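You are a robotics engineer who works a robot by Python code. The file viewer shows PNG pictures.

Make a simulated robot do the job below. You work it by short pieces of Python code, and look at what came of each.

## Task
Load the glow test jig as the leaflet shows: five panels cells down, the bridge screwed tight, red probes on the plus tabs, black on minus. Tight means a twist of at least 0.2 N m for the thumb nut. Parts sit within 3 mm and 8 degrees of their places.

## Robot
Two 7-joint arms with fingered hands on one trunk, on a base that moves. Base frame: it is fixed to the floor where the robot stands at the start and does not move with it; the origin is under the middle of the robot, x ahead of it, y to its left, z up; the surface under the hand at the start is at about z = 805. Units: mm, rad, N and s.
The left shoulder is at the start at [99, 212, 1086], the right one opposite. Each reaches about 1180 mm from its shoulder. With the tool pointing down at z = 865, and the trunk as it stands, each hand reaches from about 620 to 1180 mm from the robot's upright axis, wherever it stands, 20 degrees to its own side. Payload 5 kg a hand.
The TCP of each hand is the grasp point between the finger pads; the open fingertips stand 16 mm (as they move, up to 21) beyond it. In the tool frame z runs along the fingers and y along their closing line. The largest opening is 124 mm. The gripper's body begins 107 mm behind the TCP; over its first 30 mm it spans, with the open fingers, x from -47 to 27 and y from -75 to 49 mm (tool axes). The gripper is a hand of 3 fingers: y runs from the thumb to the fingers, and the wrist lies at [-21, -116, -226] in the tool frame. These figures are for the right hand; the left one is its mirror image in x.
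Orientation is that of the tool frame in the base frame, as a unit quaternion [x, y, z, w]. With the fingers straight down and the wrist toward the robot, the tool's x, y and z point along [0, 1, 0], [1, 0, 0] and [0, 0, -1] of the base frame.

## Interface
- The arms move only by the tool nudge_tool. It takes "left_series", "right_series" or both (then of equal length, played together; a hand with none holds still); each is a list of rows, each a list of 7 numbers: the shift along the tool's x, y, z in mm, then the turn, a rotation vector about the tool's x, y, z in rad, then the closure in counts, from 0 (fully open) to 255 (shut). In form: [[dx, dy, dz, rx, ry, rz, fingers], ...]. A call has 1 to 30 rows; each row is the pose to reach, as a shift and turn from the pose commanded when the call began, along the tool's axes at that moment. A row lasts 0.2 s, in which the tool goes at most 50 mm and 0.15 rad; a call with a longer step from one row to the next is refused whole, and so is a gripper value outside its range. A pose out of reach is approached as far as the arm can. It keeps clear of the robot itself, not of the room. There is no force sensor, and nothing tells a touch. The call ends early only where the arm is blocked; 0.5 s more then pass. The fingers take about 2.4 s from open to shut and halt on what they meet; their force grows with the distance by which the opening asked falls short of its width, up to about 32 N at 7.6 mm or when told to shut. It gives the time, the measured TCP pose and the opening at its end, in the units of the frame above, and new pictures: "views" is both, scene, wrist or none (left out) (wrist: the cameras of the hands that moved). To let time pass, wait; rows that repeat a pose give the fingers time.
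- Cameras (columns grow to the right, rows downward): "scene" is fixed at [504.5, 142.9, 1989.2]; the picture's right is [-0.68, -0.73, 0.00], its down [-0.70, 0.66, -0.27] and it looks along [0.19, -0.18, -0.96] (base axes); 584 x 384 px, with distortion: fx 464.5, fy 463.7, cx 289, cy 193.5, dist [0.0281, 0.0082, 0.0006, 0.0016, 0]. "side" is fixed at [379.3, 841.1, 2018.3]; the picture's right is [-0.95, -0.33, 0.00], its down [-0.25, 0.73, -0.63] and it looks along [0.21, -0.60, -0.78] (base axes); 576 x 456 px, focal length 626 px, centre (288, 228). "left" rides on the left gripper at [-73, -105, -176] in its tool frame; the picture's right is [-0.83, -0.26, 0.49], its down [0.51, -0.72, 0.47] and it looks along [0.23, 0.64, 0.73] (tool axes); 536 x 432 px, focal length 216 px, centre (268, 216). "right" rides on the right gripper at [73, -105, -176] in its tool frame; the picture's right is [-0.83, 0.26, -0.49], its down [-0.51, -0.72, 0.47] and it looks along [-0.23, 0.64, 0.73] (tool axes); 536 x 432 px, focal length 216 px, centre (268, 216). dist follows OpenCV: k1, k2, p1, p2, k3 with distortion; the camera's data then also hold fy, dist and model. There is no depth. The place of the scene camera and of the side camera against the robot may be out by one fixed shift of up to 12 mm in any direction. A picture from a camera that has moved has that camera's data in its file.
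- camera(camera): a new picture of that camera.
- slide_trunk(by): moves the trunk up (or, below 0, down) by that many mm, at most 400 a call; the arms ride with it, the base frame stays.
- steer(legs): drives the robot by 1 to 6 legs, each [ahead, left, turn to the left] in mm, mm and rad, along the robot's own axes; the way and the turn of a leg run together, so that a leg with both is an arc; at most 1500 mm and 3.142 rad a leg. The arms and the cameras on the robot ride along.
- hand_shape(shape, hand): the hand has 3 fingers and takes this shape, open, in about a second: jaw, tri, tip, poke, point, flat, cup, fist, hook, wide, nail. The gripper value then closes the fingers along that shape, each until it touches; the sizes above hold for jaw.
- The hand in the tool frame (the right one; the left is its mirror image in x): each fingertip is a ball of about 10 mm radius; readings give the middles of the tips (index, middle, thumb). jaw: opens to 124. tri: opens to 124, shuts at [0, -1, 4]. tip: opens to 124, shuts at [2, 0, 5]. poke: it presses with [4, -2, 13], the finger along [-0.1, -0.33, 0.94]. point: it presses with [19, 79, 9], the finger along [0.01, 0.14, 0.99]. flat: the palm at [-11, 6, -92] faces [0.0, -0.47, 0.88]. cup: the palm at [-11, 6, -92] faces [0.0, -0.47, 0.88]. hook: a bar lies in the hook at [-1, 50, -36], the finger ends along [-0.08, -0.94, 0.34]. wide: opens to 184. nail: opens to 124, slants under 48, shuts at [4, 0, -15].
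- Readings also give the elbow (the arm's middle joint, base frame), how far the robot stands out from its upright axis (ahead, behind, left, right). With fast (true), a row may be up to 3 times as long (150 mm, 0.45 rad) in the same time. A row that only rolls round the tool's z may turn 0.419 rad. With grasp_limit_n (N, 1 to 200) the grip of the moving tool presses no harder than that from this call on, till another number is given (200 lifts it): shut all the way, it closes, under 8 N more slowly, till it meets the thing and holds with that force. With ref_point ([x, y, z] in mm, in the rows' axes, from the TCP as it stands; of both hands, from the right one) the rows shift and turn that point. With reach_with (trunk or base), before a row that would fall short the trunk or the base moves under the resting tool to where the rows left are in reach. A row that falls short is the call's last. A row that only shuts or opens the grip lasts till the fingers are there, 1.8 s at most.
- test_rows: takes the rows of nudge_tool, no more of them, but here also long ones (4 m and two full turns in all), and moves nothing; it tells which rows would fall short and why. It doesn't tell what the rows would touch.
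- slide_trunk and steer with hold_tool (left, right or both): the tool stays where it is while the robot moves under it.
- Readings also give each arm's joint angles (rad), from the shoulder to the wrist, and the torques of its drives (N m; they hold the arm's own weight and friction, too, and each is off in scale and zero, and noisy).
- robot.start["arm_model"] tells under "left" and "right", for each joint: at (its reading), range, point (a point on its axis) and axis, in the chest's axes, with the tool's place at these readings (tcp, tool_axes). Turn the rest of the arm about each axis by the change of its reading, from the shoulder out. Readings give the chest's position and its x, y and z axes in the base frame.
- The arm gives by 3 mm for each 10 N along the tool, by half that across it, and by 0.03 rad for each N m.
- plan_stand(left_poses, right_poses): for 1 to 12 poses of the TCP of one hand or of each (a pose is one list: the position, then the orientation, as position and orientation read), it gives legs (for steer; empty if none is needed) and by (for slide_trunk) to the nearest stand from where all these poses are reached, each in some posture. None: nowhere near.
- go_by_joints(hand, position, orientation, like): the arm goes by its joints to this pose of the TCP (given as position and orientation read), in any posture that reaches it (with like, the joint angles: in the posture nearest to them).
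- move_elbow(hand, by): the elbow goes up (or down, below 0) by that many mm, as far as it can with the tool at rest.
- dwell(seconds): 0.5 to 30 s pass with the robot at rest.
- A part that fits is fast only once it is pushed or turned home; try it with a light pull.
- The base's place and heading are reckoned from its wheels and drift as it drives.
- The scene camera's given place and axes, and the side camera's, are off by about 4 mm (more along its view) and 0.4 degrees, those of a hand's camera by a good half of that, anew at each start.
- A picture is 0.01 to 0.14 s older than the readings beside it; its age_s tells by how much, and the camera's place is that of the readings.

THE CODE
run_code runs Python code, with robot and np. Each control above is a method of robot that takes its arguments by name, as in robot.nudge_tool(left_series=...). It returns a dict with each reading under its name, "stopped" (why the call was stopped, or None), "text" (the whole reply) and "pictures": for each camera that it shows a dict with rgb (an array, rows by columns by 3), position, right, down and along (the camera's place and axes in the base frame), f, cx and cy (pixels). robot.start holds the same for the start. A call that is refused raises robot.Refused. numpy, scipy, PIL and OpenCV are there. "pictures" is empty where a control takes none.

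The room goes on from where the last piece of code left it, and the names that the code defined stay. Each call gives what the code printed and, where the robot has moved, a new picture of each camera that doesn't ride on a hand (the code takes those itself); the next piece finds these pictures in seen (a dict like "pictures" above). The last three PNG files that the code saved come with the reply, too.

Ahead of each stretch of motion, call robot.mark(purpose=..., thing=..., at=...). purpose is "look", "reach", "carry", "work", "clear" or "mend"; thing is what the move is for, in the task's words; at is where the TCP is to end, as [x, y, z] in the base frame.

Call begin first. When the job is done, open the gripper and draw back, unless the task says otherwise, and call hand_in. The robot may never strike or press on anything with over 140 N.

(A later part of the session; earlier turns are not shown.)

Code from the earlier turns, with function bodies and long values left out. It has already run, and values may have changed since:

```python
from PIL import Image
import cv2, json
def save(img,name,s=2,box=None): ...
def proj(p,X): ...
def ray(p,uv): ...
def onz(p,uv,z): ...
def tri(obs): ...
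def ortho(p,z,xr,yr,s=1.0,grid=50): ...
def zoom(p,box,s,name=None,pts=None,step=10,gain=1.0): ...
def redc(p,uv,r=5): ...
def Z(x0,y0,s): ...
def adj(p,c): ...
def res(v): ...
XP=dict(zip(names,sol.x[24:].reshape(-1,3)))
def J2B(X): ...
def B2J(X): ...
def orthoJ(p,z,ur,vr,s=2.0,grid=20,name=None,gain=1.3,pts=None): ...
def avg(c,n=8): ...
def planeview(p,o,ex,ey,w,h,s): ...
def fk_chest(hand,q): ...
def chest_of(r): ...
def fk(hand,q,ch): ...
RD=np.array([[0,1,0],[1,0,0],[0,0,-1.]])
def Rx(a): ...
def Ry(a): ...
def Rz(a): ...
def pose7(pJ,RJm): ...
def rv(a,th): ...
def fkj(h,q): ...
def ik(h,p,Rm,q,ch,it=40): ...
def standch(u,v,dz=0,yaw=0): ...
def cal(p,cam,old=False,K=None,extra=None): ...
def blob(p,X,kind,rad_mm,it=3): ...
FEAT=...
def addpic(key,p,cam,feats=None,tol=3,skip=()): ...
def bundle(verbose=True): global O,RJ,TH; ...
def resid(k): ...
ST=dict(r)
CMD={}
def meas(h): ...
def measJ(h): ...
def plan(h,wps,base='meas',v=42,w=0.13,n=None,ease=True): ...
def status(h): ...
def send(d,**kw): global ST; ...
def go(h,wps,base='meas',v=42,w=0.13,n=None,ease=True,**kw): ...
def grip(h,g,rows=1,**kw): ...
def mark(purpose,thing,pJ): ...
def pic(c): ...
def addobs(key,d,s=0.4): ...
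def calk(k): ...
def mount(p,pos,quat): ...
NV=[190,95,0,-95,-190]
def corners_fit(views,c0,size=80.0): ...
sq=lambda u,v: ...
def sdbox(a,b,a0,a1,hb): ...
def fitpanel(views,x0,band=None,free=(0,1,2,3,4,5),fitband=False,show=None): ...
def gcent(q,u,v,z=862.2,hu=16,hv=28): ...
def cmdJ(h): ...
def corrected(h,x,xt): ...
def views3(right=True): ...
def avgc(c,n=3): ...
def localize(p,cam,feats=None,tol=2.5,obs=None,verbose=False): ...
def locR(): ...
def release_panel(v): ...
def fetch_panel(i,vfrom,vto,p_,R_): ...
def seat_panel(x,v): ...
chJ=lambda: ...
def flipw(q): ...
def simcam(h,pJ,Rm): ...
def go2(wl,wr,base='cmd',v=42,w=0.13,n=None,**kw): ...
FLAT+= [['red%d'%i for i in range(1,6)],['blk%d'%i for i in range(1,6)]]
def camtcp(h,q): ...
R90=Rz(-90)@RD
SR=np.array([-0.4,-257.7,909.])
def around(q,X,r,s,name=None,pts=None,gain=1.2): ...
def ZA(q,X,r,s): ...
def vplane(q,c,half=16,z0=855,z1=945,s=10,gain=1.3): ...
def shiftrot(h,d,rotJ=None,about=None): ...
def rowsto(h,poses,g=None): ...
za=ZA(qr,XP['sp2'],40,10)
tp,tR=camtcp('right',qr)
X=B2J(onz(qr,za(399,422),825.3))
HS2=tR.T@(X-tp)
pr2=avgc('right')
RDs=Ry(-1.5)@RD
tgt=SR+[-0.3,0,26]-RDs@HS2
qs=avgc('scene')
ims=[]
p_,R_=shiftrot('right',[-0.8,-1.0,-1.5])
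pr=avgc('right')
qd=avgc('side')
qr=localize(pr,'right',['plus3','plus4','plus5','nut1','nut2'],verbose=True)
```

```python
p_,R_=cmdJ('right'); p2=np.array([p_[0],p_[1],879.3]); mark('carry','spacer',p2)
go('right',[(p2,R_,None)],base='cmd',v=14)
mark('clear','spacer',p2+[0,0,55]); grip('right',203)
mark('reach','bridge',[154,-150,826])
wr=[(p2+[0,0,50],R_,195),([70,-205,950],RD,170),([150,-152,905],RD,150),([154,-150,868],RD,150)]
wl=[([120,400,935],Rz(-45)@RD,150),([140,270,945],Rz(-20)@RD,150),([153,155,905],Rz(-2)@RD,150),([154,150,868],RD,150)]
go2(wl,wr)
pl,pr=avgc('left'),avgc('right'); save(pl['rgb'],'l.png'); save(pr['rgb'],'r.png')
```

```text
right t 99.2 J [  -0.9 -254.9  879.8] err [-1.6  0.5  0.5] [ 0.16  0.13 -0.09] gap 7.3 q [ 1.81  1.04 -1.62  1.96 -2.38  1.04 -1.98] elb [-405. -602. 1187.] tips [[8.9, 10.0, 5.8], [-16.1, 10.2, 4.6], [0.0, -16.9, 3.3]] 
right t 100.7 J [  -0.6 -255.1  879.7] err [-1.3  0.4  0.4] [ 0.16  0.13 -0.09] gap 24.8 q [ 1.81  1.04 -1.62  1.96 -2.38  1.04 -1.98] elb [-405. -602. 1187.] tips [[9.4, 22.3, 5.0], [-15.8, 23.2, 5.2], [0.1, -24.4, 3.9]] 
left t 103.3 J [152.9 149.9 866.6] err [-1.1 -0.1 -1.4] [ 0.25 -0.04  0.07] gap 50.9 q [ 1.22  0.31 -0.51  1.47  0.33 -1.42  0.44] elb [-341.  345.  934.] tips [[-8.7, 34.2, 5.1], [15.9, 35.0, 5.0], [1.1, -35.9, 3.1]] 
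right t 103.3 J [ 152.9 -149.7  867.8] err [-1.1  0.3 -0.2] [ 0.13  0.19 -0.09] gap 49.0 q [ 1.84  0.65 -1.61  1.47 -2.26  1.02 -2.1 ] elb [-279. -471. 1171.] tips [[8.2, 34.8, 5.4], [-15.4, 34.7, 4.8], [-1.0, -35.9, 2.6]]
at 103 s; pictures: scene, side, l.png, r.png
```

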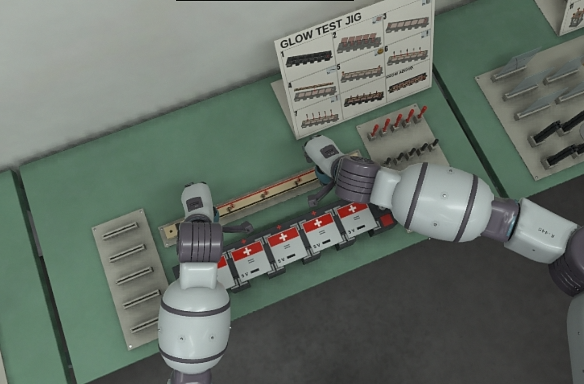

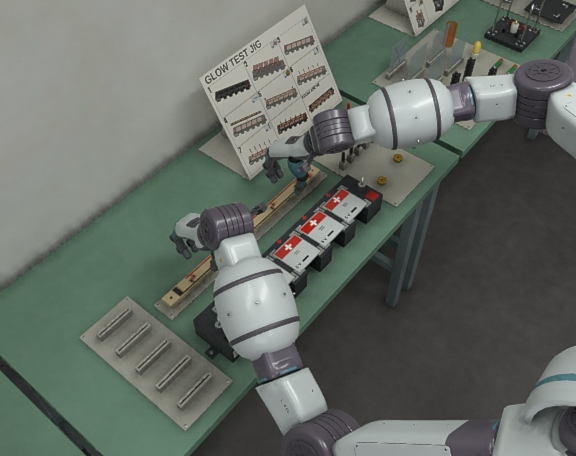

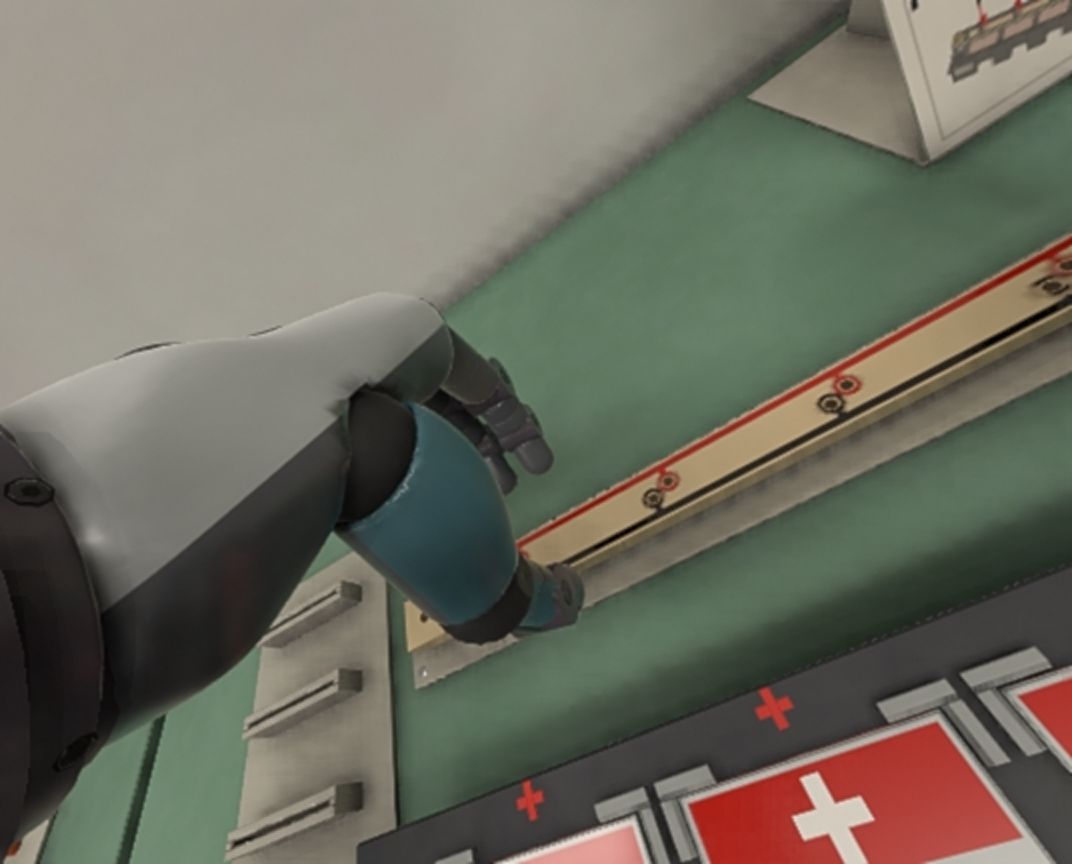

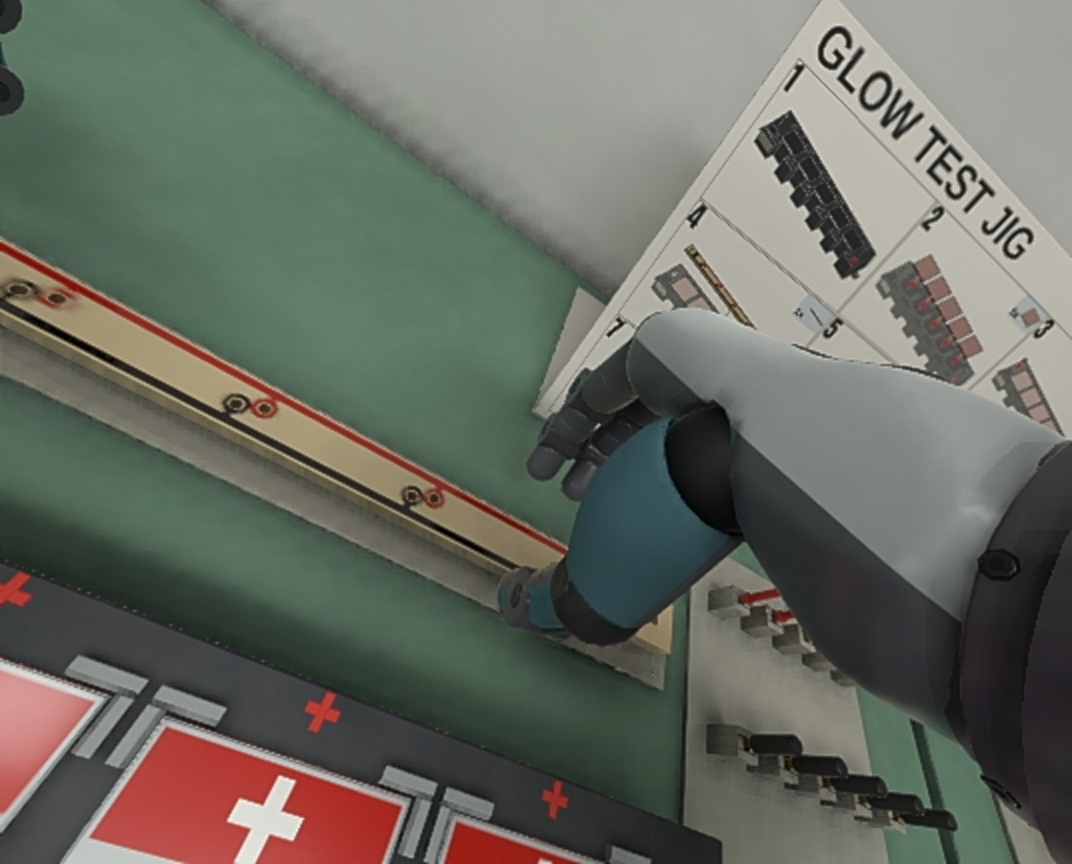

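```python
for i in range(1,6): FEAT['plus%d'%i]=('red',9.5)
addpic('left5',pl,'left',feats=['plus1','plus2'],tol=4); addpic('right4',pr,'right',feats=['plus4','plus5'],tol=4)
bundle(False)
a=orthoJ(calk('left5'),827.5,(120,185),(-115,135),5.5,10,gain=1.1); b=orthoJ(calk('right4'),827.5,(120,185),(-135,115),5.5,10,gain=1.1)
Image.fromarray(np.vstack([a,b])).save('a.png')
Image.fromarray(np.hstack([orthoJ(calk('left5'),827.5,(134,174),(75,115),16,5,gain=1.1),orthoJ(calk('right4'),827.5,(134,174),(-20,20),16,5,gain=1.1)])).save('b.png')
```

```text
left5 {'plus1': [1.1, -1.4], 'plus2': [0.4, -1.2]}
right4 {'plus4': [2.3, -1.5], 'plus5': [0.4, -2.4]}
O [641.92  16.41   0.  ] TH -20.264 ztop 859.99 pitch 94.93
at 103 s; pictures: a.png, b.png
```

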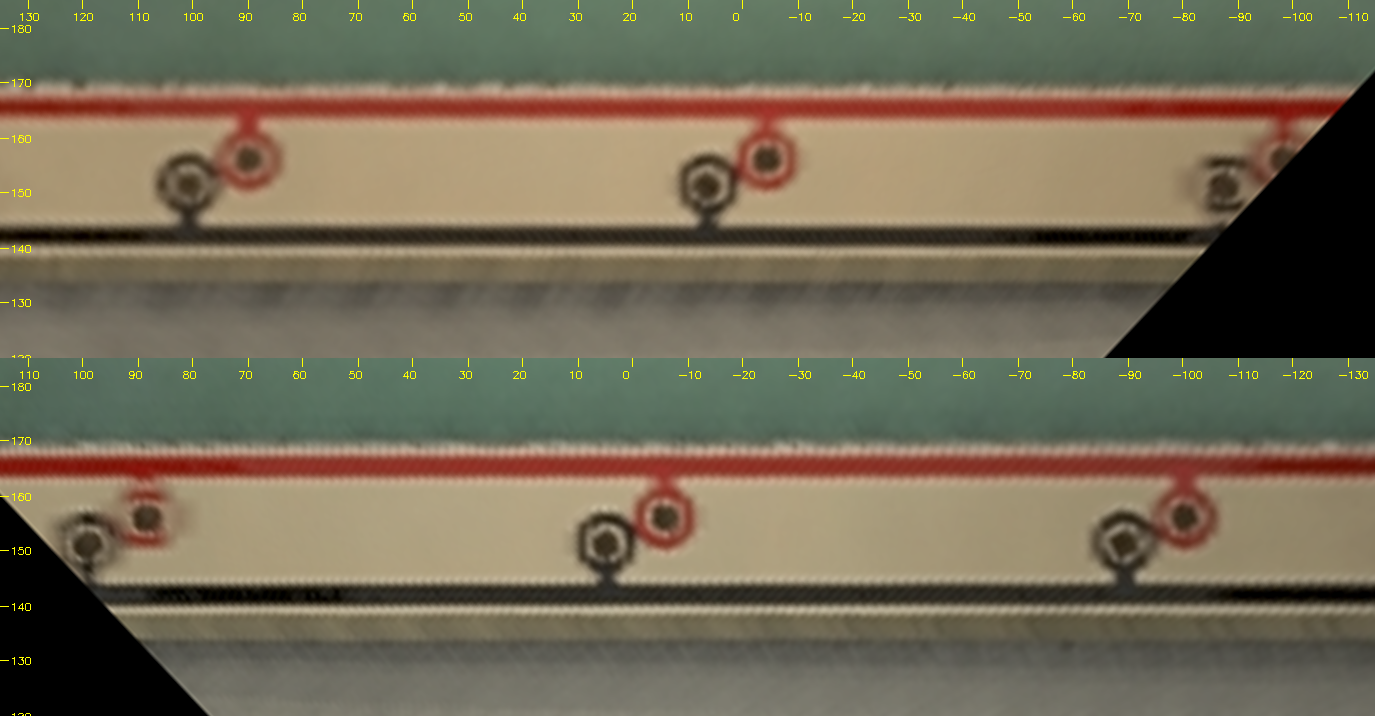

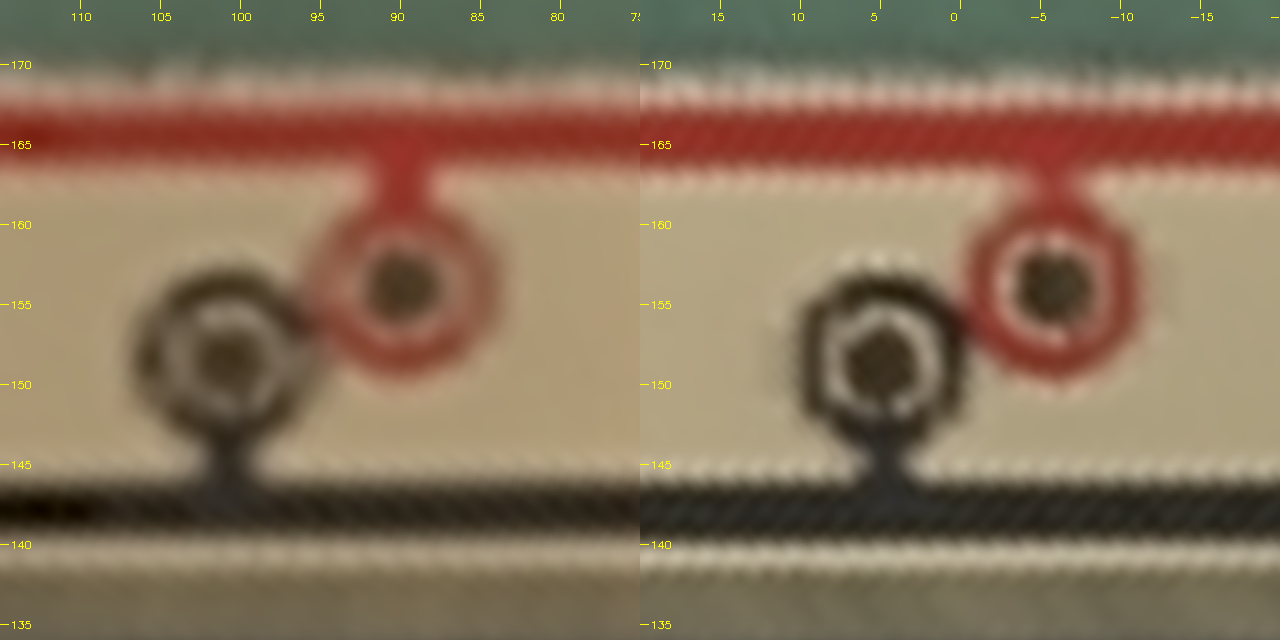

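```python
def ringfit(q,c,z,col,r=7.0):
    """centre (J u,v) of a ringed hole near c on the plane z, by matching a ring template"""
    st_=0.25; g=np.arange(-r,r+1e-6,st_); V,U=np.meshgrid(g,g)
    def samp(c):
        uv=proj(q,J2B(np.stack([U+c[0],V+c[1],np.full_like(U,z)],-1))).astype(np.float32)
        return cv2.remap(q['rgb'].astype(np.float32),uv[...,0],uv[...,1],cv2.INTER_CUBIC)[...,1]
    d=np.hypot(U,V); mm=np.linalg.norm(J2B([c[0],c[1],z])-q['position'])/q['f']*0.6
    sm=lambda s:0.5+0.5*np.tanh(s/mm)
    T1=sm(2.3-d); T2=sm(d-3.5)*sm(5.3-d); m=d<5.6
    A=np.c_[T1[m],T2[m],np.ones(m.sum())]; Pm=np.linalg.pinv(A)
    def f(c):
        y=samp(c)[m]; k=Pm@y; e=y-A@k; return (e@e)/(np.var(y)*len(y)) if k[0]<0 else 1.0
    best=min(((f([c[0]+a,c[1]+b]),a,b) for a in np.arange(-2,2.1,0.5) for b in np.arange(-2,2.1,0.5)))
    c=np.array([c[0]+best[1],c[1]+best[2]])
    best=min(((f([c[0]+a,c[1]+b]),a,b) for a in np.arange(-.4,.41,0.1) for b in np.arange(-.4,.41,0.1)))
    return np.array([c[0]+best[1],c[1]+best[2]]),best[0]
for key,ks in [('left5',[1,2]),('right4',[2,3])]:
    q=calk(key)
    for k in ks:
        for col,o in (('b',(-2.3,5.4)),('r',(2.3,-5.4))):
            c,e=ringfit(q,[153.8+o[0],NV[k]+o[1]],827.5,col); n='h%s%d'%(col,k); XP.setdefault(n,J2B([c[0],c[1],827.5]))
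            addobs(key,{n:proj(q,J2B([c[0],c[1],827.5]))},0.15); print(key,n,c,round(e,2))
addobs('left5',{'hb3':proj(calk('left5'),J2B([151,130-(1224-28)/5.5,827.5]))},0.3)
addobs('right4',{'hb1':proj(calk('right4'),J2B([151.2,110-(88-28)/5.5,827.5]))},0.3)
FLAT.append(['hb1','hr1','hb2','hr2','hb3','hr3','bholeL','bholeR'])
bundle()
for n in FLAT[-1]+['studLb','studRb']: print(n,B2J(XP[n]))
print(camtcp('left',calk('left5'))[0],cmdJ('left')[0],camtcp('right',calk('right4'))[0],cmdJ('right')[0])
```

```text
left5 hb1 [151.6 100.8] 0.52
left5 hr1 [156.   89.9] 0.48
left5 hb2 [151.4   6.3] 0.43
left5 hr2 [156.   -4.4] 0.34
right4 hb2 [151.4   4.9] 0.41
right4 hr2 [156.   -5.7] 0.37
right4 hb3 [151.5 -89.2] 0.52
right4 hr3 [ 156.1 -100.3] 0.46
scene [-1.  -3.3 14.5] [-0.59  0.06 -0.1 ]
side [ 0.8 -8.1  7. ] [ 0.28  0.17 -0.26]
left [-1.8  2.8  1.6] [-0.19  0.05  0.23]
right [-1.8  0.5 -2.6] [-0.07 -0.01  0.05]
odo [3.14 3.81] 0.38714463493690204 cost 71.9 538
E {'right3': [-0.1, -0.1, 0.3, 0.7, -0.4, 0.9], 'left4': [-0.1, 0.1, -0.3, -0.2, -0.2, -1.5], 'left5': [-0.3, -0.1, -0.3, 0.1, 0.1, -0.2], 'right4': [-0.0, -0.1, -0.6, -0.5, -0.9, 0.8]}
O [641.9   16.53   0.  ] TH -20.26 ztop 859.58 pitch 94.97
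hb1 [152.05 100.66 826.52]
hr1 [156.5   89.75 826.57]
hb2 [151.98   5.65 826.51]
hr2 [156.57  -5.07 826.57]
hb3 [151.93 -88.98 826.52]
hr3 [ 156.6  -100.17  826.57]
bholeL [154.31 258.14 826.64]
bholeR [ 154.15 -257.66  826.65]
studLb [ -0.48 257.89 860.01]
studRb [  -0.61 -257.81  860.42]
[153.08 150.65 866.32] [153.5  149.57 868.  ] [ 153.2  -148.99  867.92] [ 153.45 -150.43  868.  ]
at 103 s; pictures: none, as the robot has not moved
```

```python
mark('reach','bridge',[155,-150,825])
go2([([155.2,150,825.5],RD,160)],[([155.2,-150,824.8],RD,160)],v=22)
send({h:([[0,0,0,0,0,0,255]],CMD[h],255) for h in ('left','right')},grasp_limit_n=16)
pl,pr=avgc('left'),avgc('right'); qs,qd=avgc('scene'),avgc('side')
ql=localize(pl,'left',['plus1','plus2'],4,verbose=True); qr=localize(pr,'right',['plus4','plus5'],4,verbose=True)
a=orthoJ(ql,826.5,(120,190),(-15,200),6,10,gain=1.1); b=orthoJ(qr,826.5,(120,190),(-200,15),6,10,gain=1.1)
Image.fromarray(np.vstack([a,b])).save('a.png')
```

```text
left t 104.4 J [154.3 150.7 825. ] err [-0.9  0.7 -0.5] [ 0.19 -0.13 -0.1 ] gap 45.0 q [ 1.18  0.3  -0.51  1.42  0.31 -1.34  0.44] elb [-351.  340.  920.] tips [[-9.1, 31.5, 4.6], [15.7, 32.4, 6.3], [-1.1, -32.8, 2.8]] 
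right t 104.4 J [ 155.1 -149.4  824.5] err [-0.1  0.6 -0.3] [ 0.13  0.19 -0.1 ] gap 46.6 q [ 1.79  0.63 -1.62  1.43 -2.3   0.97 -2.08] elb [-280. -464. 1152.] tips [[8.5, 33.0, 5.0], [-15.6, 32.7, 4.7], [0.4, -34.8, 2.9]] 
left t 106.2 J [153.8 151.6 826. ] err [-1.4  1.6  0.5] [ 0.19 -0.13 -0.1 ] gap 25.3 q [ 1.18  0.3  -0.51  1.42  0.31 -1.34  0.44] elb [-350.  340.  922.] tips [[-8.5, 20.9, 5.6], [15.3, 22.6, 5.4], [-0.4, -24.5, 2.8]] 
right t 106.2 J [ 155.5 -149.3  824.4] err [ 0.3  0.7 -0.4] [ 0.13  0.19 -0.1 ] gap 24.7 q [ 1.79  0.63 -1.62  1.43 -2.31  0.97 -2.08] elb [-280. -464. 1152.] tips [[8.9, 20.8, 5.4], [-16.0, 21.0, 5.0], [-0.7, -24.6, 1.9]] 
loc [ 0.3  0.4 -0.5 -0.8  0.6  0. ] {'plus2': [-0.0, -0.0]}
loc [-0.2 -0.5  0.2  0.7 -0.1  0.4] {'plus4': [0.0, 0.0]}
at 106 s; pictures: scene, side, a.png
```

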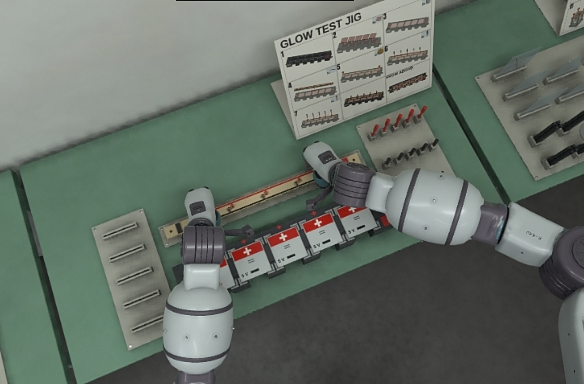

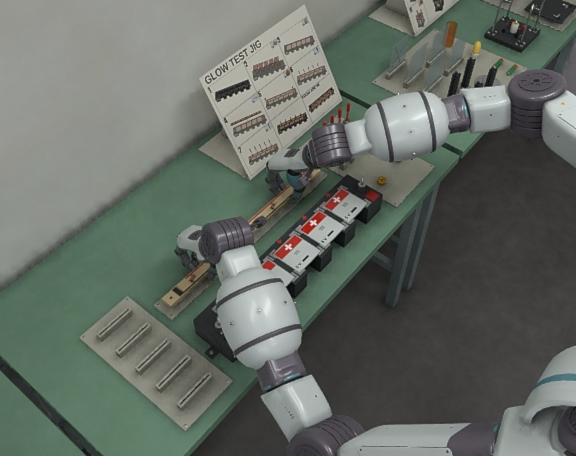

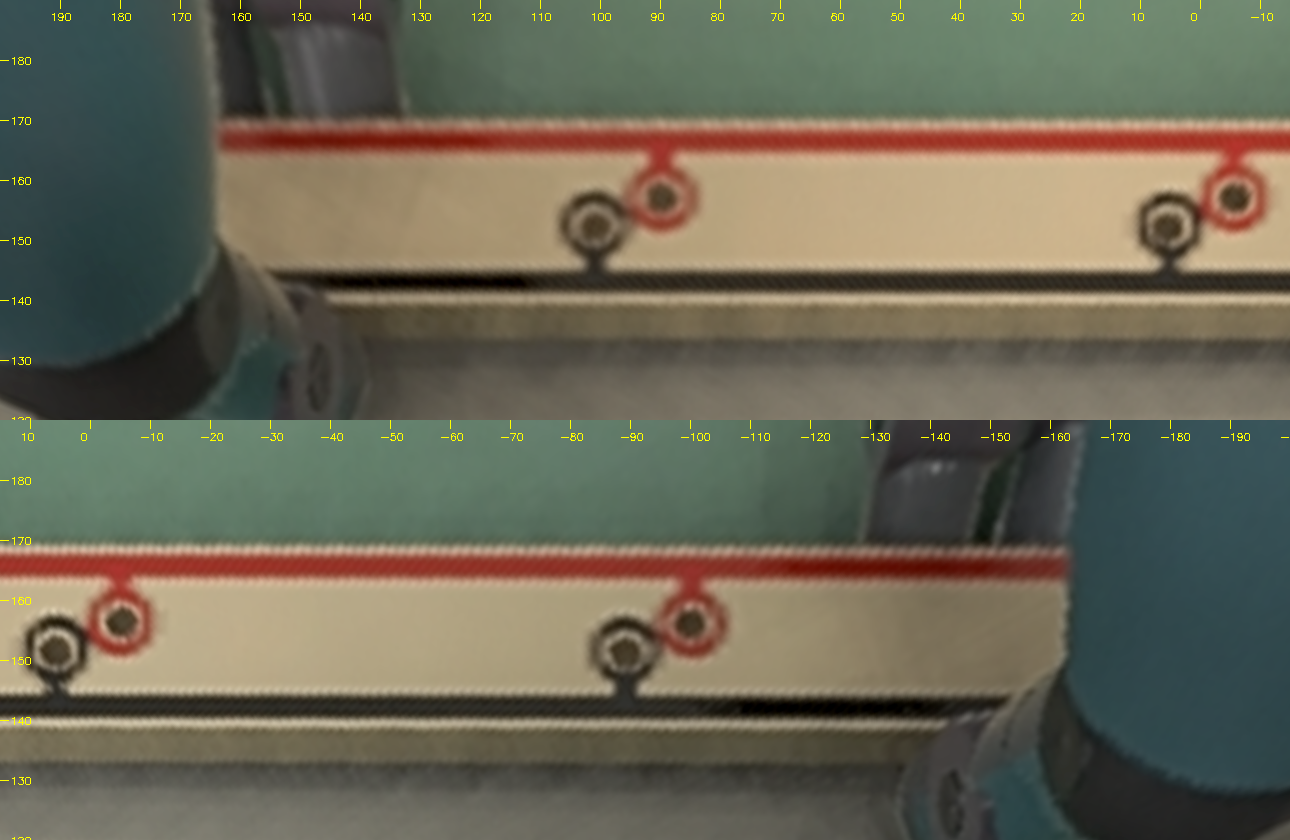

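```python
def both(ds,**kw):
    w={h:[(cmdJ(h)[0]+np.array(d,float),cmdJ(h)[1],None) for d in ds] for h in('left','right')}
    return w['left'],w['right']
wl,wr=both([[0,0,30],[-30,0,95],[-120,0,113],[-154.7,-0.3,99.5]])
a=plan('left',wl,'cmd',v=30); b=plan('right',wr,'cmd',v=30); t=robot.test_rows(left_series=a[0],right_series=b[0])['text']; print(t)
assert 'every row' in t
mark('carry','bridge',wr[-1][0]-[0,0,34])
go2(wl,wr,v=30)
pl,pr=avgc('left'),avgc('right'); qs,qd=avgc('scene'),avgc('side')
ql=localize(pl,'left',['plus1','plus2','plus3','plus4'],4,verbose=True); qr=localize(pr,'right',['plus2','plus3','plus4','plus5','nut1','nut2'],4,verbose=True)
save(pl['rgb'],'l.png'); save(pr['rgb'],'r.png')
Image.fromarray(np.vstack([np.hstack([orthoJ(q,926,(-25,25),(v-30,v+30),7,10,pts=[[-0.5,v]],gain=1.1) for q in (qs,qd,qq)]) for v,qq in ((257.9,ql),(-257.8,qr))])).save('a.png')
```

```text
every row is in reach
left fingertips at the last pose, as now bent (base frame): [[710.0, 142.0, 920.0], [719.0, 163.0, 920.0], [671.0, 165.0, 922.0]]
right fingertips at the last pose, as now bent (base frame): [[612.0, -123.0, 920.0], [604.0, -147.0, 920.0], [568.0, -116.0, 922.0]]
left t 108.5 J [  1.4 150.8 924.6] err [ 0.9  1.1 -0.4] [ 0.12 -0.23 -0.1 ] gap 25.3 q [ 1.04  0.42 -0.45  1.96  0.35 -1.7   0.55] elb [-411.  392.  900.] tips [[-8.1, 20.4, 4.7], [15.3, 22.6, 5.4], [0.0, -24.4, 2.7]] 
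right t 108.5 J [  -0.6 -150.1  926.1] err [-1.1  0.2  1.8] [ 0.16  0.03 -0.1 ] gap 24.9 q [ 1.87  0.87 -1.6   1.97 -2.33  1.23 -1.88] elb [-340. -552. 1198.] tips [[8.2, 20.0, 5.2], [-16.0, 21.0, 5.0], [1.2, -25.3, 3.0]] 
loc [-0.4  0.9 -5.8 -5.8 -3.9  4. ] {'plus1': [0.4, -0.8], 'plus2': [0.0, 0.7], 'plus3': [-0.2, 0.0], 'plus4': [0.0, -0.1]}
loc [ 0.8  1.2  0.   3.4 -2.7 -2. ] {'plus2': [0.1, 0.0], 'plus3': [-0.1, 0.0], 'plus4': [-0.0, -0.1], 'plus5': [-0.5, -0.5], 'nut1': [0.2, 0.3], 'nut2': [-0.0, 0.0]}
at 108 s; pictures: scene, side, l.png, r.png, a.png
```

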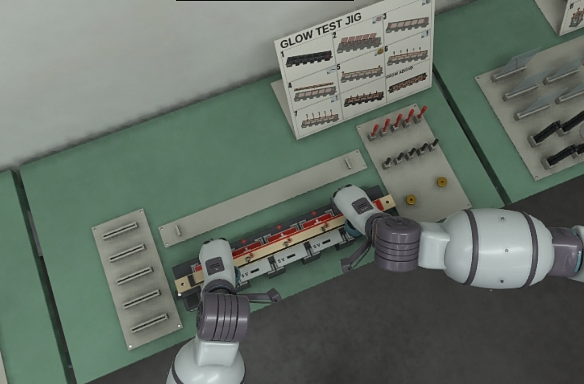

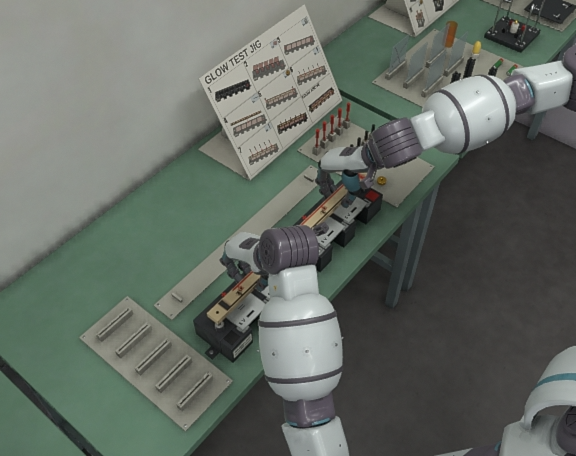

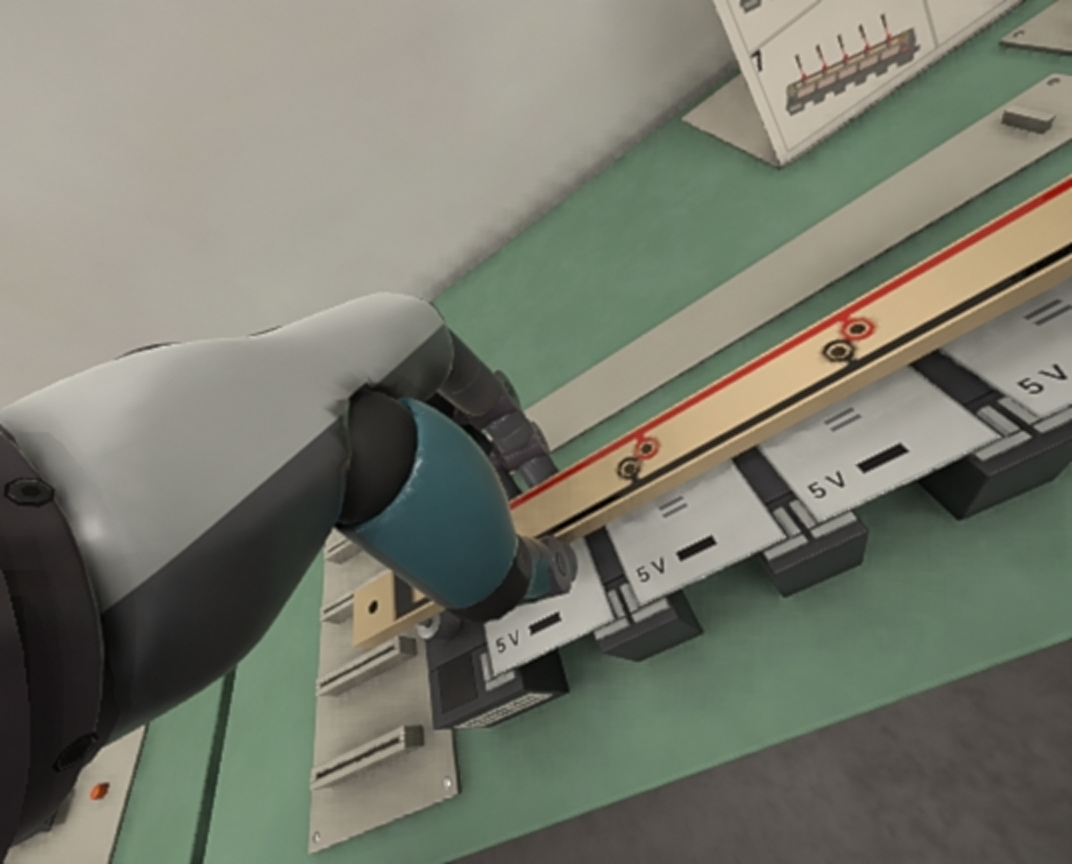

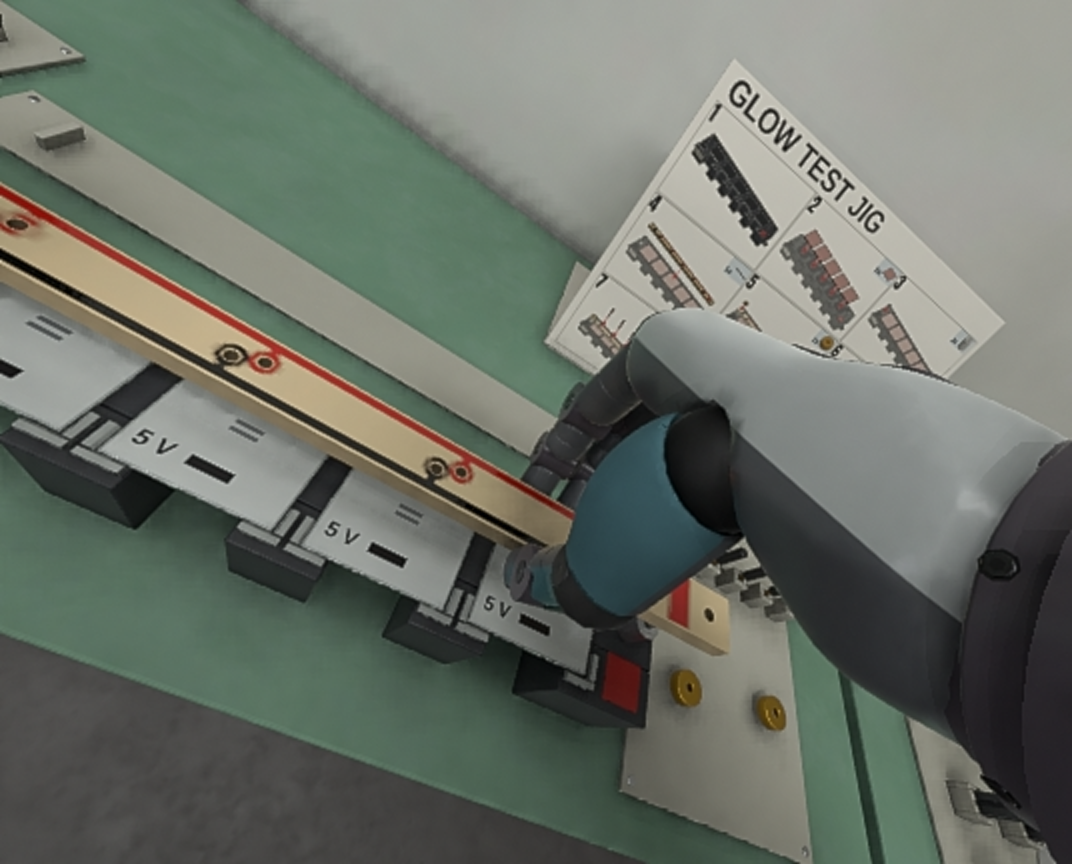

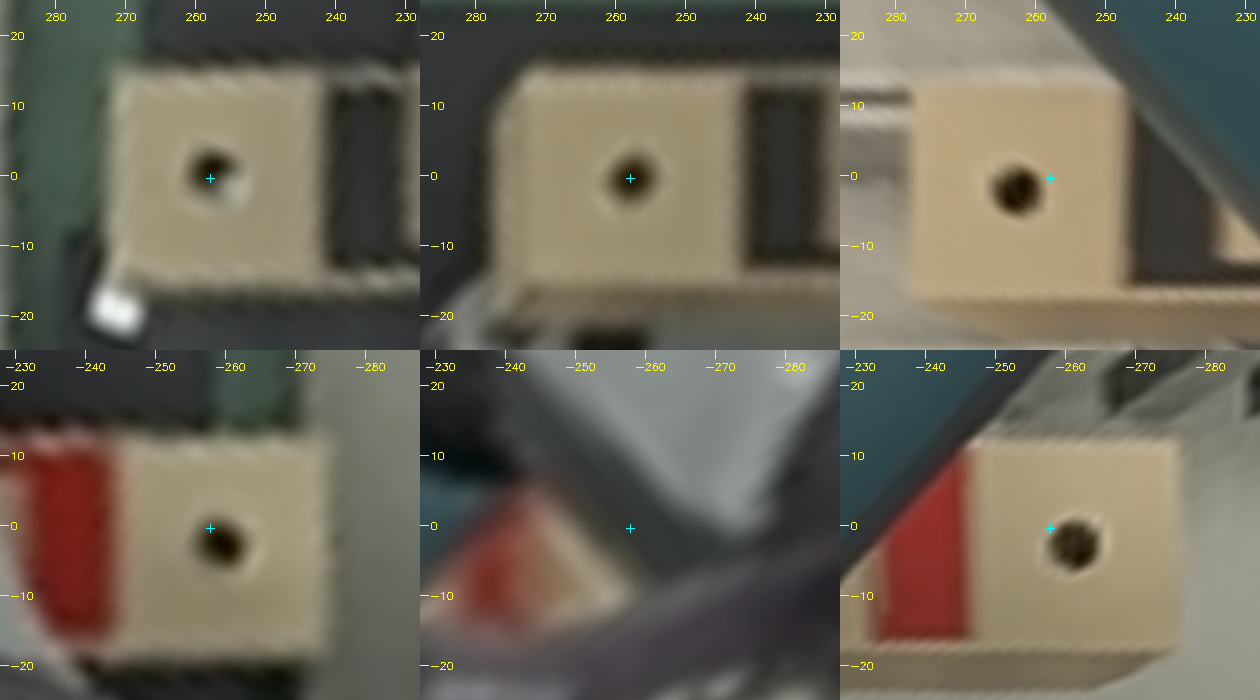

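```python
def bridge_move(dL,dR,steps):
    """dL,dR: shifts (u,v,z) of the two end holes; steps: further drops"""
    dL,dR=np.array(dL,float),np.array(dR,float); yaw=np.degrees((dR[0]-dL[0])/516); out={}
    for h,v in(('left',150),('right',-150)):
        d=dR+(dL-dR)*(v+258)/516; p,Rm=cmdJ(h); out[h]=rowsto(h,[(p+d-[0,0,s],Rz(yaw)@Rm) for s in steps])
    return send(out)
def hole(q,c,z,rad=7):
    uv=blob(q,J2B([c[0],c[1],z]),'dark',rad); return None if uv is None else uv
def endholes(z):
    qs,qd=avgc('scene'),avgc('side'); pl,pr=avgc('left'),avgc('right')
    qr=localize(pr,'right',['nut1','nut2','redsq'],3,verbose=True); ql=cal(pl,'left')
    for v,qq in((257.9,[qs,qd,ql]),(-257.8,[qs,qr])):
        ob=[(q,hole(q,[-0.5,v],z)) for q in qq]; ob=[o for o in ob if o[1] is not None]
        print(v,[B2J(onz(q,uv,z))[:2] for q,uv in ob],B2J(tri(ob)[0]) if len(ob)>1 else '')
    Image.fromarray(np.vstack([np.hstack([orthoJ(q,z,(-25,25),(v-30,v+30),7,10,pts=[[-0.5,v]],gain=1.1) for q in (qs,qd,qq)]) for v,qq in ((257.9,ql),(-257.8,qr))])).save('a.png')
bridge_move([-0.5,0.3,-1.5],[2.4,0.3,-3],[0])
endholes(924.5)
```

```text
left t 109.1 J [ -1.3 150.6 923.4] err [-2.   0.6  0.2] [ 0.19 -0.13  0.15] gap 25.3 q [ 1.04  0.42 -0.45  1.96  0.34 -1.7   0.55] elb [-407.  394.  898.] tips [[-8.1, 20.4, 4.7], [15.3, 22.6, 5.4], [0.0, -24.4, 2.7]] 
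right t 109.1 J [   1.4 -150.2  922.3] err [-0.9 -0.2  0.7] [ 0.04  0.25 -0.27] gap 24.9 q [ 1.87  0.86 -1.6   1.96 -2.33  1.22 -1.89] elb [-338. -547. 1198.] tips [[8.2, 20.0, 5.2], [-16.0, 21.0, 5.0], [-0.5, -24.5, 3.4]] 
loc [-0.5 -0.3  0.1  0.4 -0.4  0.1] {'nut1': [0.0, -0.2], 'nut2': [-0.1, 0.1], 'redsq': [0.1, 0.1]}
257.9 [array([ -0.47, 259.09]), array([ -1.49, 258.35]), array([ -1.15, 256.7 ])] [ -0.51 258.43 923.3 ]
-257.8 [array([  -0.98, -257.96]), array([  -1.07, -257.81])] [  -0.95 -258.02  924.3 ]
at 109 s; pictures: scene, side, a.png
```

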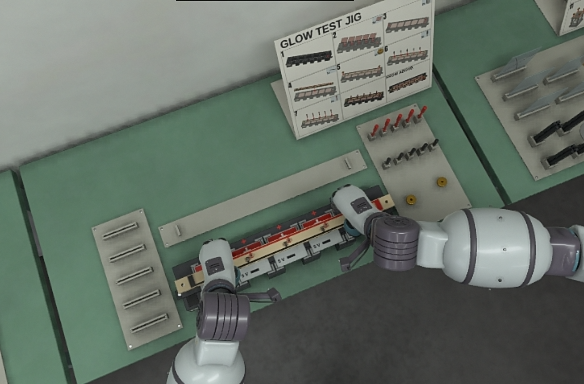

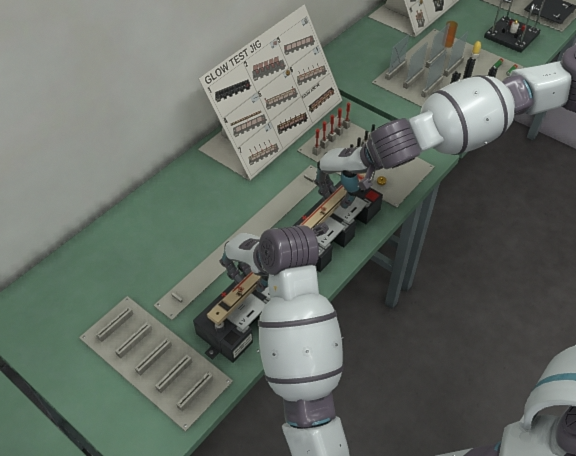

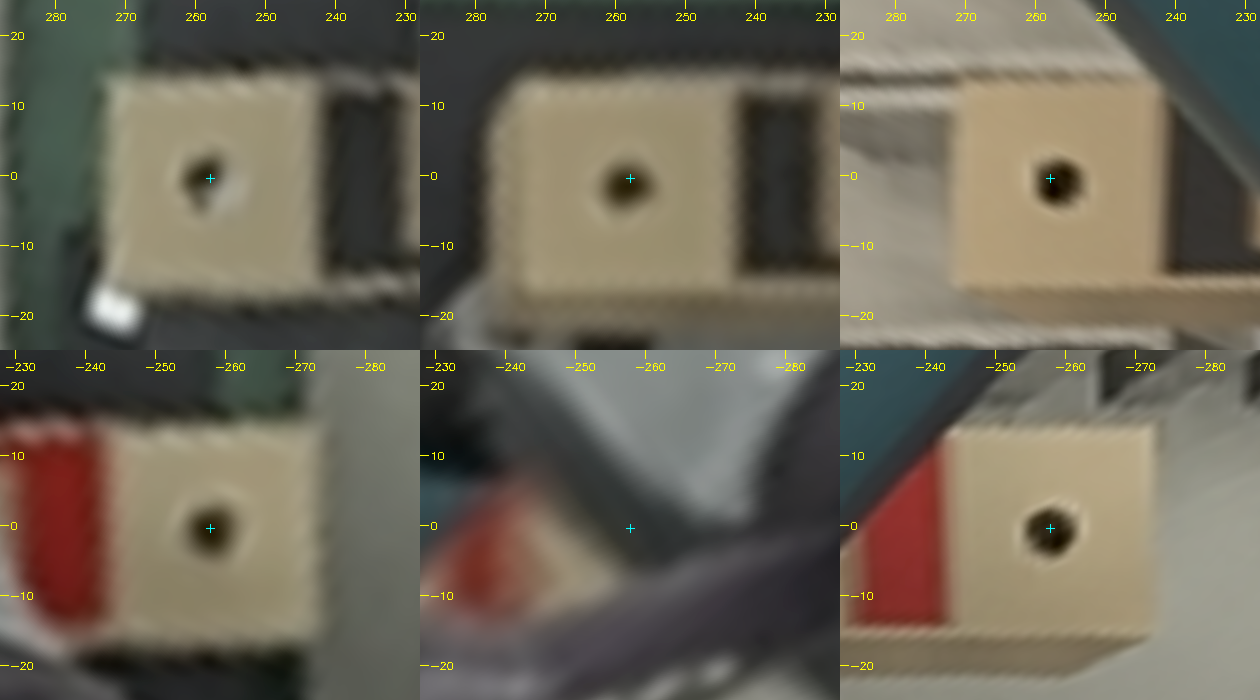

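```python
bridge_move([0.4,0,0],[0.4,0,0],[1.5,3.5,6,10])
endholes(914)
```

```text
left t 110.3 J [  0.2 150.1 913.2] err [-0.8  0.1  0. ] [ 0.19 -0.13  0.15] gap 25.3 q [ 1.03  0.42 -0.46  1.96  0.33 -1.69  0.55] elb [-413.  394.  896.] tips [[-8.1, 20.4, 4.7], [15.3, 22.6, 5.4], [0.0, -24.4, 2.7]] 
right t 110.3 J [   1.6 -150.3  912.1] err [-1.1 -0.3  0.5] [-0.03  0.16 -0.42] gap 24.9 q [ 1.85  0.86 -1.6   1.96 -2.35  1.21 -1.88] elb [-336. -552. 1192.] tips [[8.2, 20.0, 5.2], [-16.0, 21.0, 5.0], [-0.5, -24.5, 3.4]] 
loc [-0.2 -1.1  0.4  1.3  0.4 -0. ] {'nut1': [-0.1, -0.4], 'nut2': [-0.0, 0.1], 'redsq': [0.1, 0.2]}
257.9 [array([  1.15, 259.51]), array([  0.77, 257.06]), array([  2.08, 258.54])] [  0.92 258.11 915.05]
-257.8 [array([  -0.26, -258.18]), array([  -0.34, -257.83])] [  -0.15 -258.27  913.61]
at 110 s; pictures: scene, side, a.png
```

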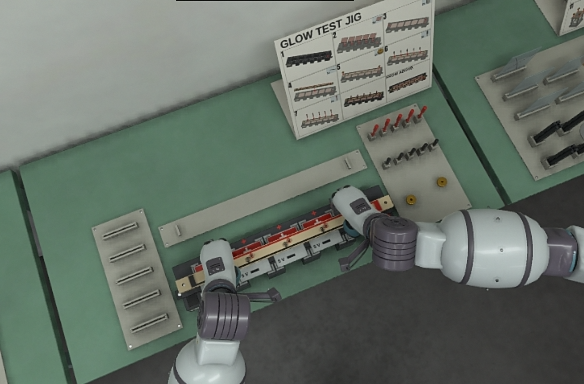

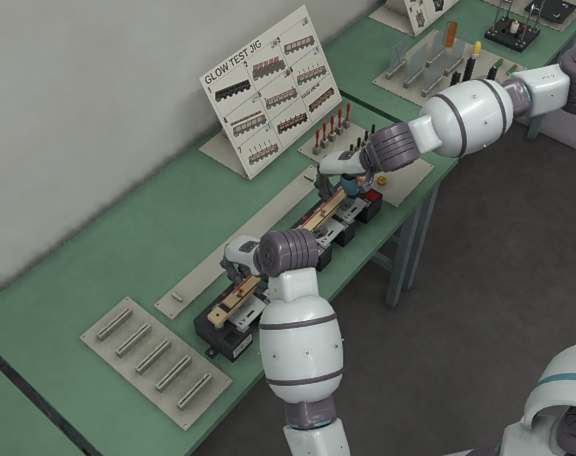

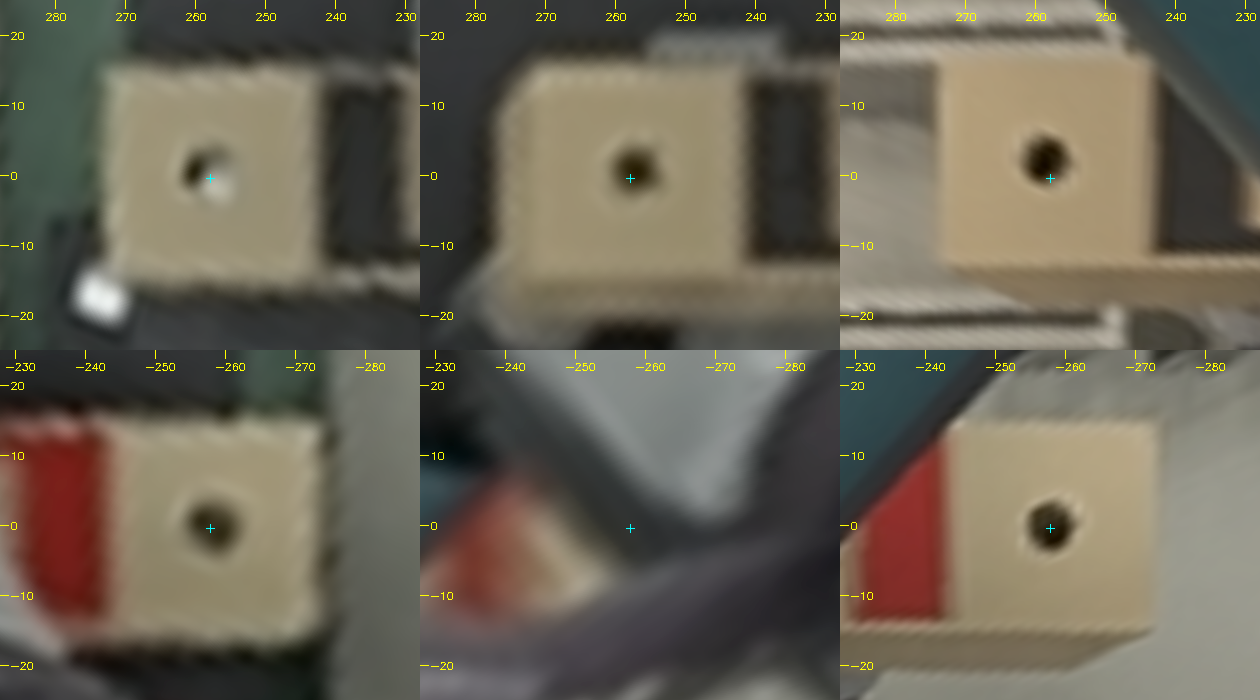

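```python
mark('carry','bridge',cmdJ('right')[0]-[0,0,23])
bridge_move([-0.6,0,0],[0,0,0],[4,10,16,20.5,23])
pl,pr=avgc('left'),avgc('right'); qs,qd=avgc('scene'),avgc('side')
qr=localize(pr,'right',['nut1','nut2','redsq'],3,verbose=True); ql=cal(pl,'left')
Image.fromarray(np.vstack([np.hstack([orthoJ(q,891.7,(-25,25),(v-30,v+30),7,10,pts=[[-0.5,v]],gain=1.1) for q in (qs,qd,qq)]) for v,qq in ((257.9,ql),(-257.8,qr))])).save('a.png')
for q in (ql,qr):
    for k in ([1,2] if q is ql else [2,3]):
        print([ringfit(q,[-0.5+o[0],NV[k]+o[1]],891.7,'b') for o in ((-2.3,5.4),(2.3,-5.4))])
```

```text
left t 111.7 J [ -1.5 151.7 892.3] err [-2.1  1.7  2.1] [ 0.12 -0.22 -0.08] gap 25.2 q [ 1.    0.42 -0.47  1.94  0.32 -1.64  0.56] elb [-424.  397.  888.] tips [[-8.1, 20.4, 4.7], [15.3, 22.6, 5.4], [0.1, -23.0, 3.1]] 
right t 111.7 J [   2.5 -149.8  898.1] err [-0.   0.2  9.5] [ 0.03 -0.16  0.08] gap 26.0 q [ 1.83  0.86 -1.61  1.94 -2.38  1.19 -1.88] elb [-339. -549. 1184.] tips [[7.9, 18.7, 4.0], [-16.0, 20.1, 3.9], [-0.5, -24.5, 3.4]] 
loc [-0.7 -1.1  0.3  0.7  0.6  0.1] {'nut1': [-0.1, -0.3], 'nut2': [-0.0, 0.0], 'redsq': [0.2, 0.2]}
[(array([ -1. , 100.9]), np.float64(0.5993491209797592)), (array([ 3.7, 89.5]), np.float64(0.46946136645184733))]
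[(array([-1.5,  3.2]), np.float64(0.810865237370896)), (array([ 3., -3.]), np.float64(0.855320170768398))]
[(array([-1.2,  7.8]), np.float64(0.8812938072979263)), (array([ 3.8, -3.8]), np.float64(0.8648083058507209))]
[(array([ -0.4, -90. ]), np.float64(0.8619854909272646)), (array([   4.2, -101.7]), np.float64(0.8684395656291897))]
at 112 s; pictures: scene, side, a.png
```

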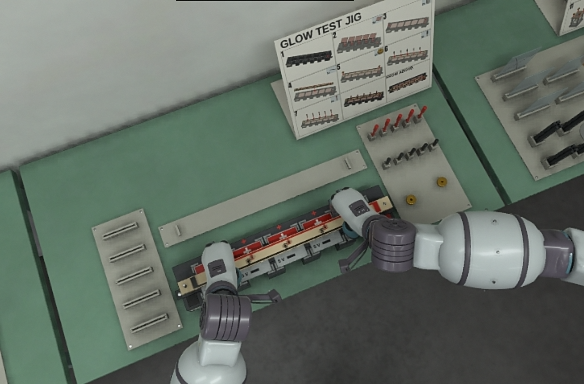

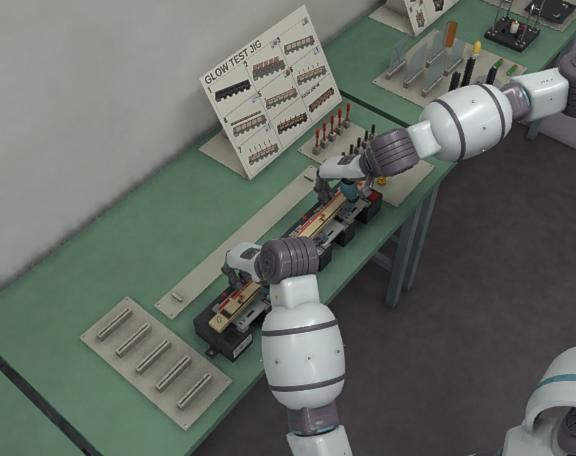

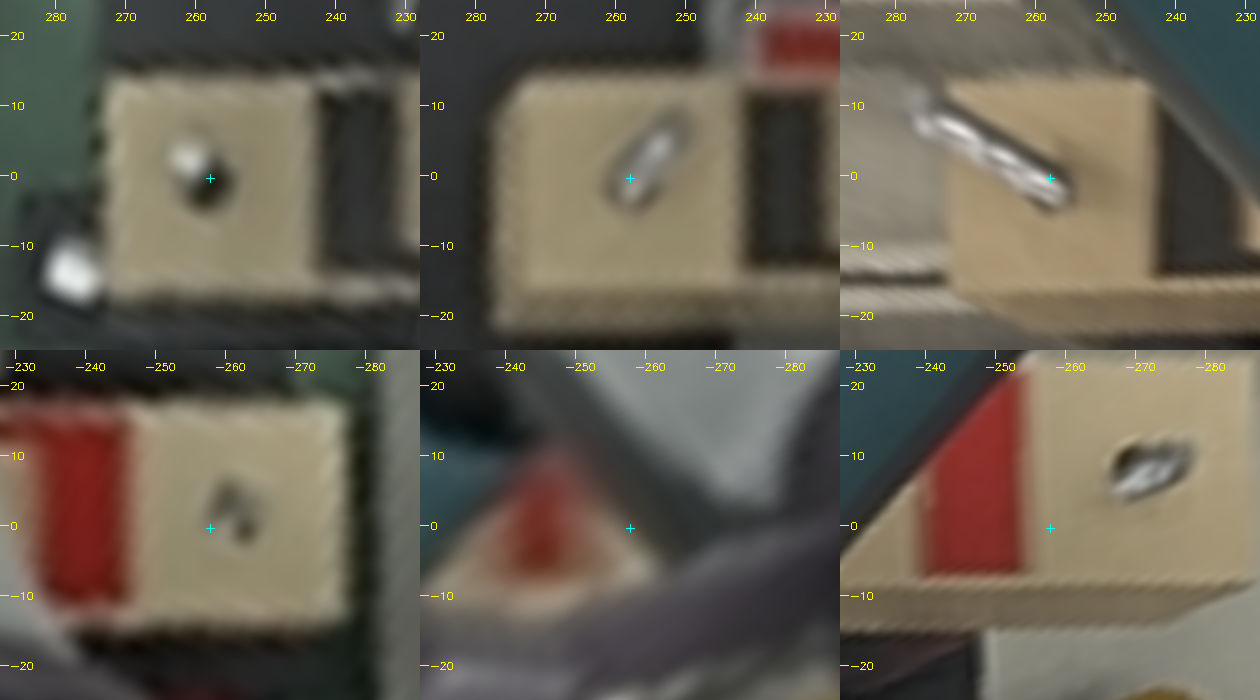

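```python
pL,RL=cmdJ('left'); pR,RR_=cmdJ('right'); mark('mend','bridge',pR+[-1,0,0])
sl=[(pL+[0,0,2],RL),(pL+[-0.2,0,3],RL),(pL+[-0.2,0,3],RL),(pL+[-0.2,0,2.3],RL),(pL+[-0.2,0,1.5],RL)]
sr=[(pR+[0,0,8],RR_),(pR+[-1.2,0,11],RR_),(pR+[-1.2,0,10],RR_),(pR+[-1.2,0,7.5],RR_),(pR+[-1.2,0,5],RR_)]
send({'left':rowsto('left',sl),'right':rowsto('right',sr)})
def look_bridge(z):
    global qs,qd,ql,qr
    pl,pr=avgc('left'),avgc('right'); qs,qd=avgc('scene'),avgc('side')
    qr=localize(pr,'right',['nut1','nut2','redsq'],3,verbose=True); ql=cal(pl,'left')
    Image.fromarray(np.vstack([np.hstack([orthoJ(q,z,(-25,25),(v-30,v+30),7,10,pts=[[-0.5,v]],gain=1.1) for q in (qs,qd,qq)]) for v,qq in ((257.9,ql),(-257.8,qr))])).save('a.png')
look_bridge(891.7)
```

```text
left t 113.0 J [ -0.5 151.3 892.2] err [-0.8  1.3  0.5] [ 0.09 -0.07 -0.08] gap 25.2 q [ 1.    0.42 -0.47  1.95  0.32 -1.64  0.56] elb [-424.  397.  888.] tips [[-8.1, 20.4, 4.7], [15.3, 22.6, 5.4], [-0.3, -23.9, 3.1]] 
right t 113.0 J [   0.7 -150.7  894.6] err [-0.6 -0.7  1. ] [-0.09  0.07  0.08] gap 25.6 q [ 1.83  0.86 -1.61  1.95 -2.38  1.19 -1.88] elb [-340. -548. 1183.] tips [[8.4, 19.9, 4.8], [-15.6, 19.9, 5.0], [-0.5, -24.5, 3.4]] 
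loc [-0.4  0.1 -0.1 -0.8  0.5 -1. ] {'nut1': [-0.1, -0.4], 'nut2': [-0.0, 0.2], 'redsq': [0.2, 0.1]}
at 113 s; pictures: scene, side, a.png
```

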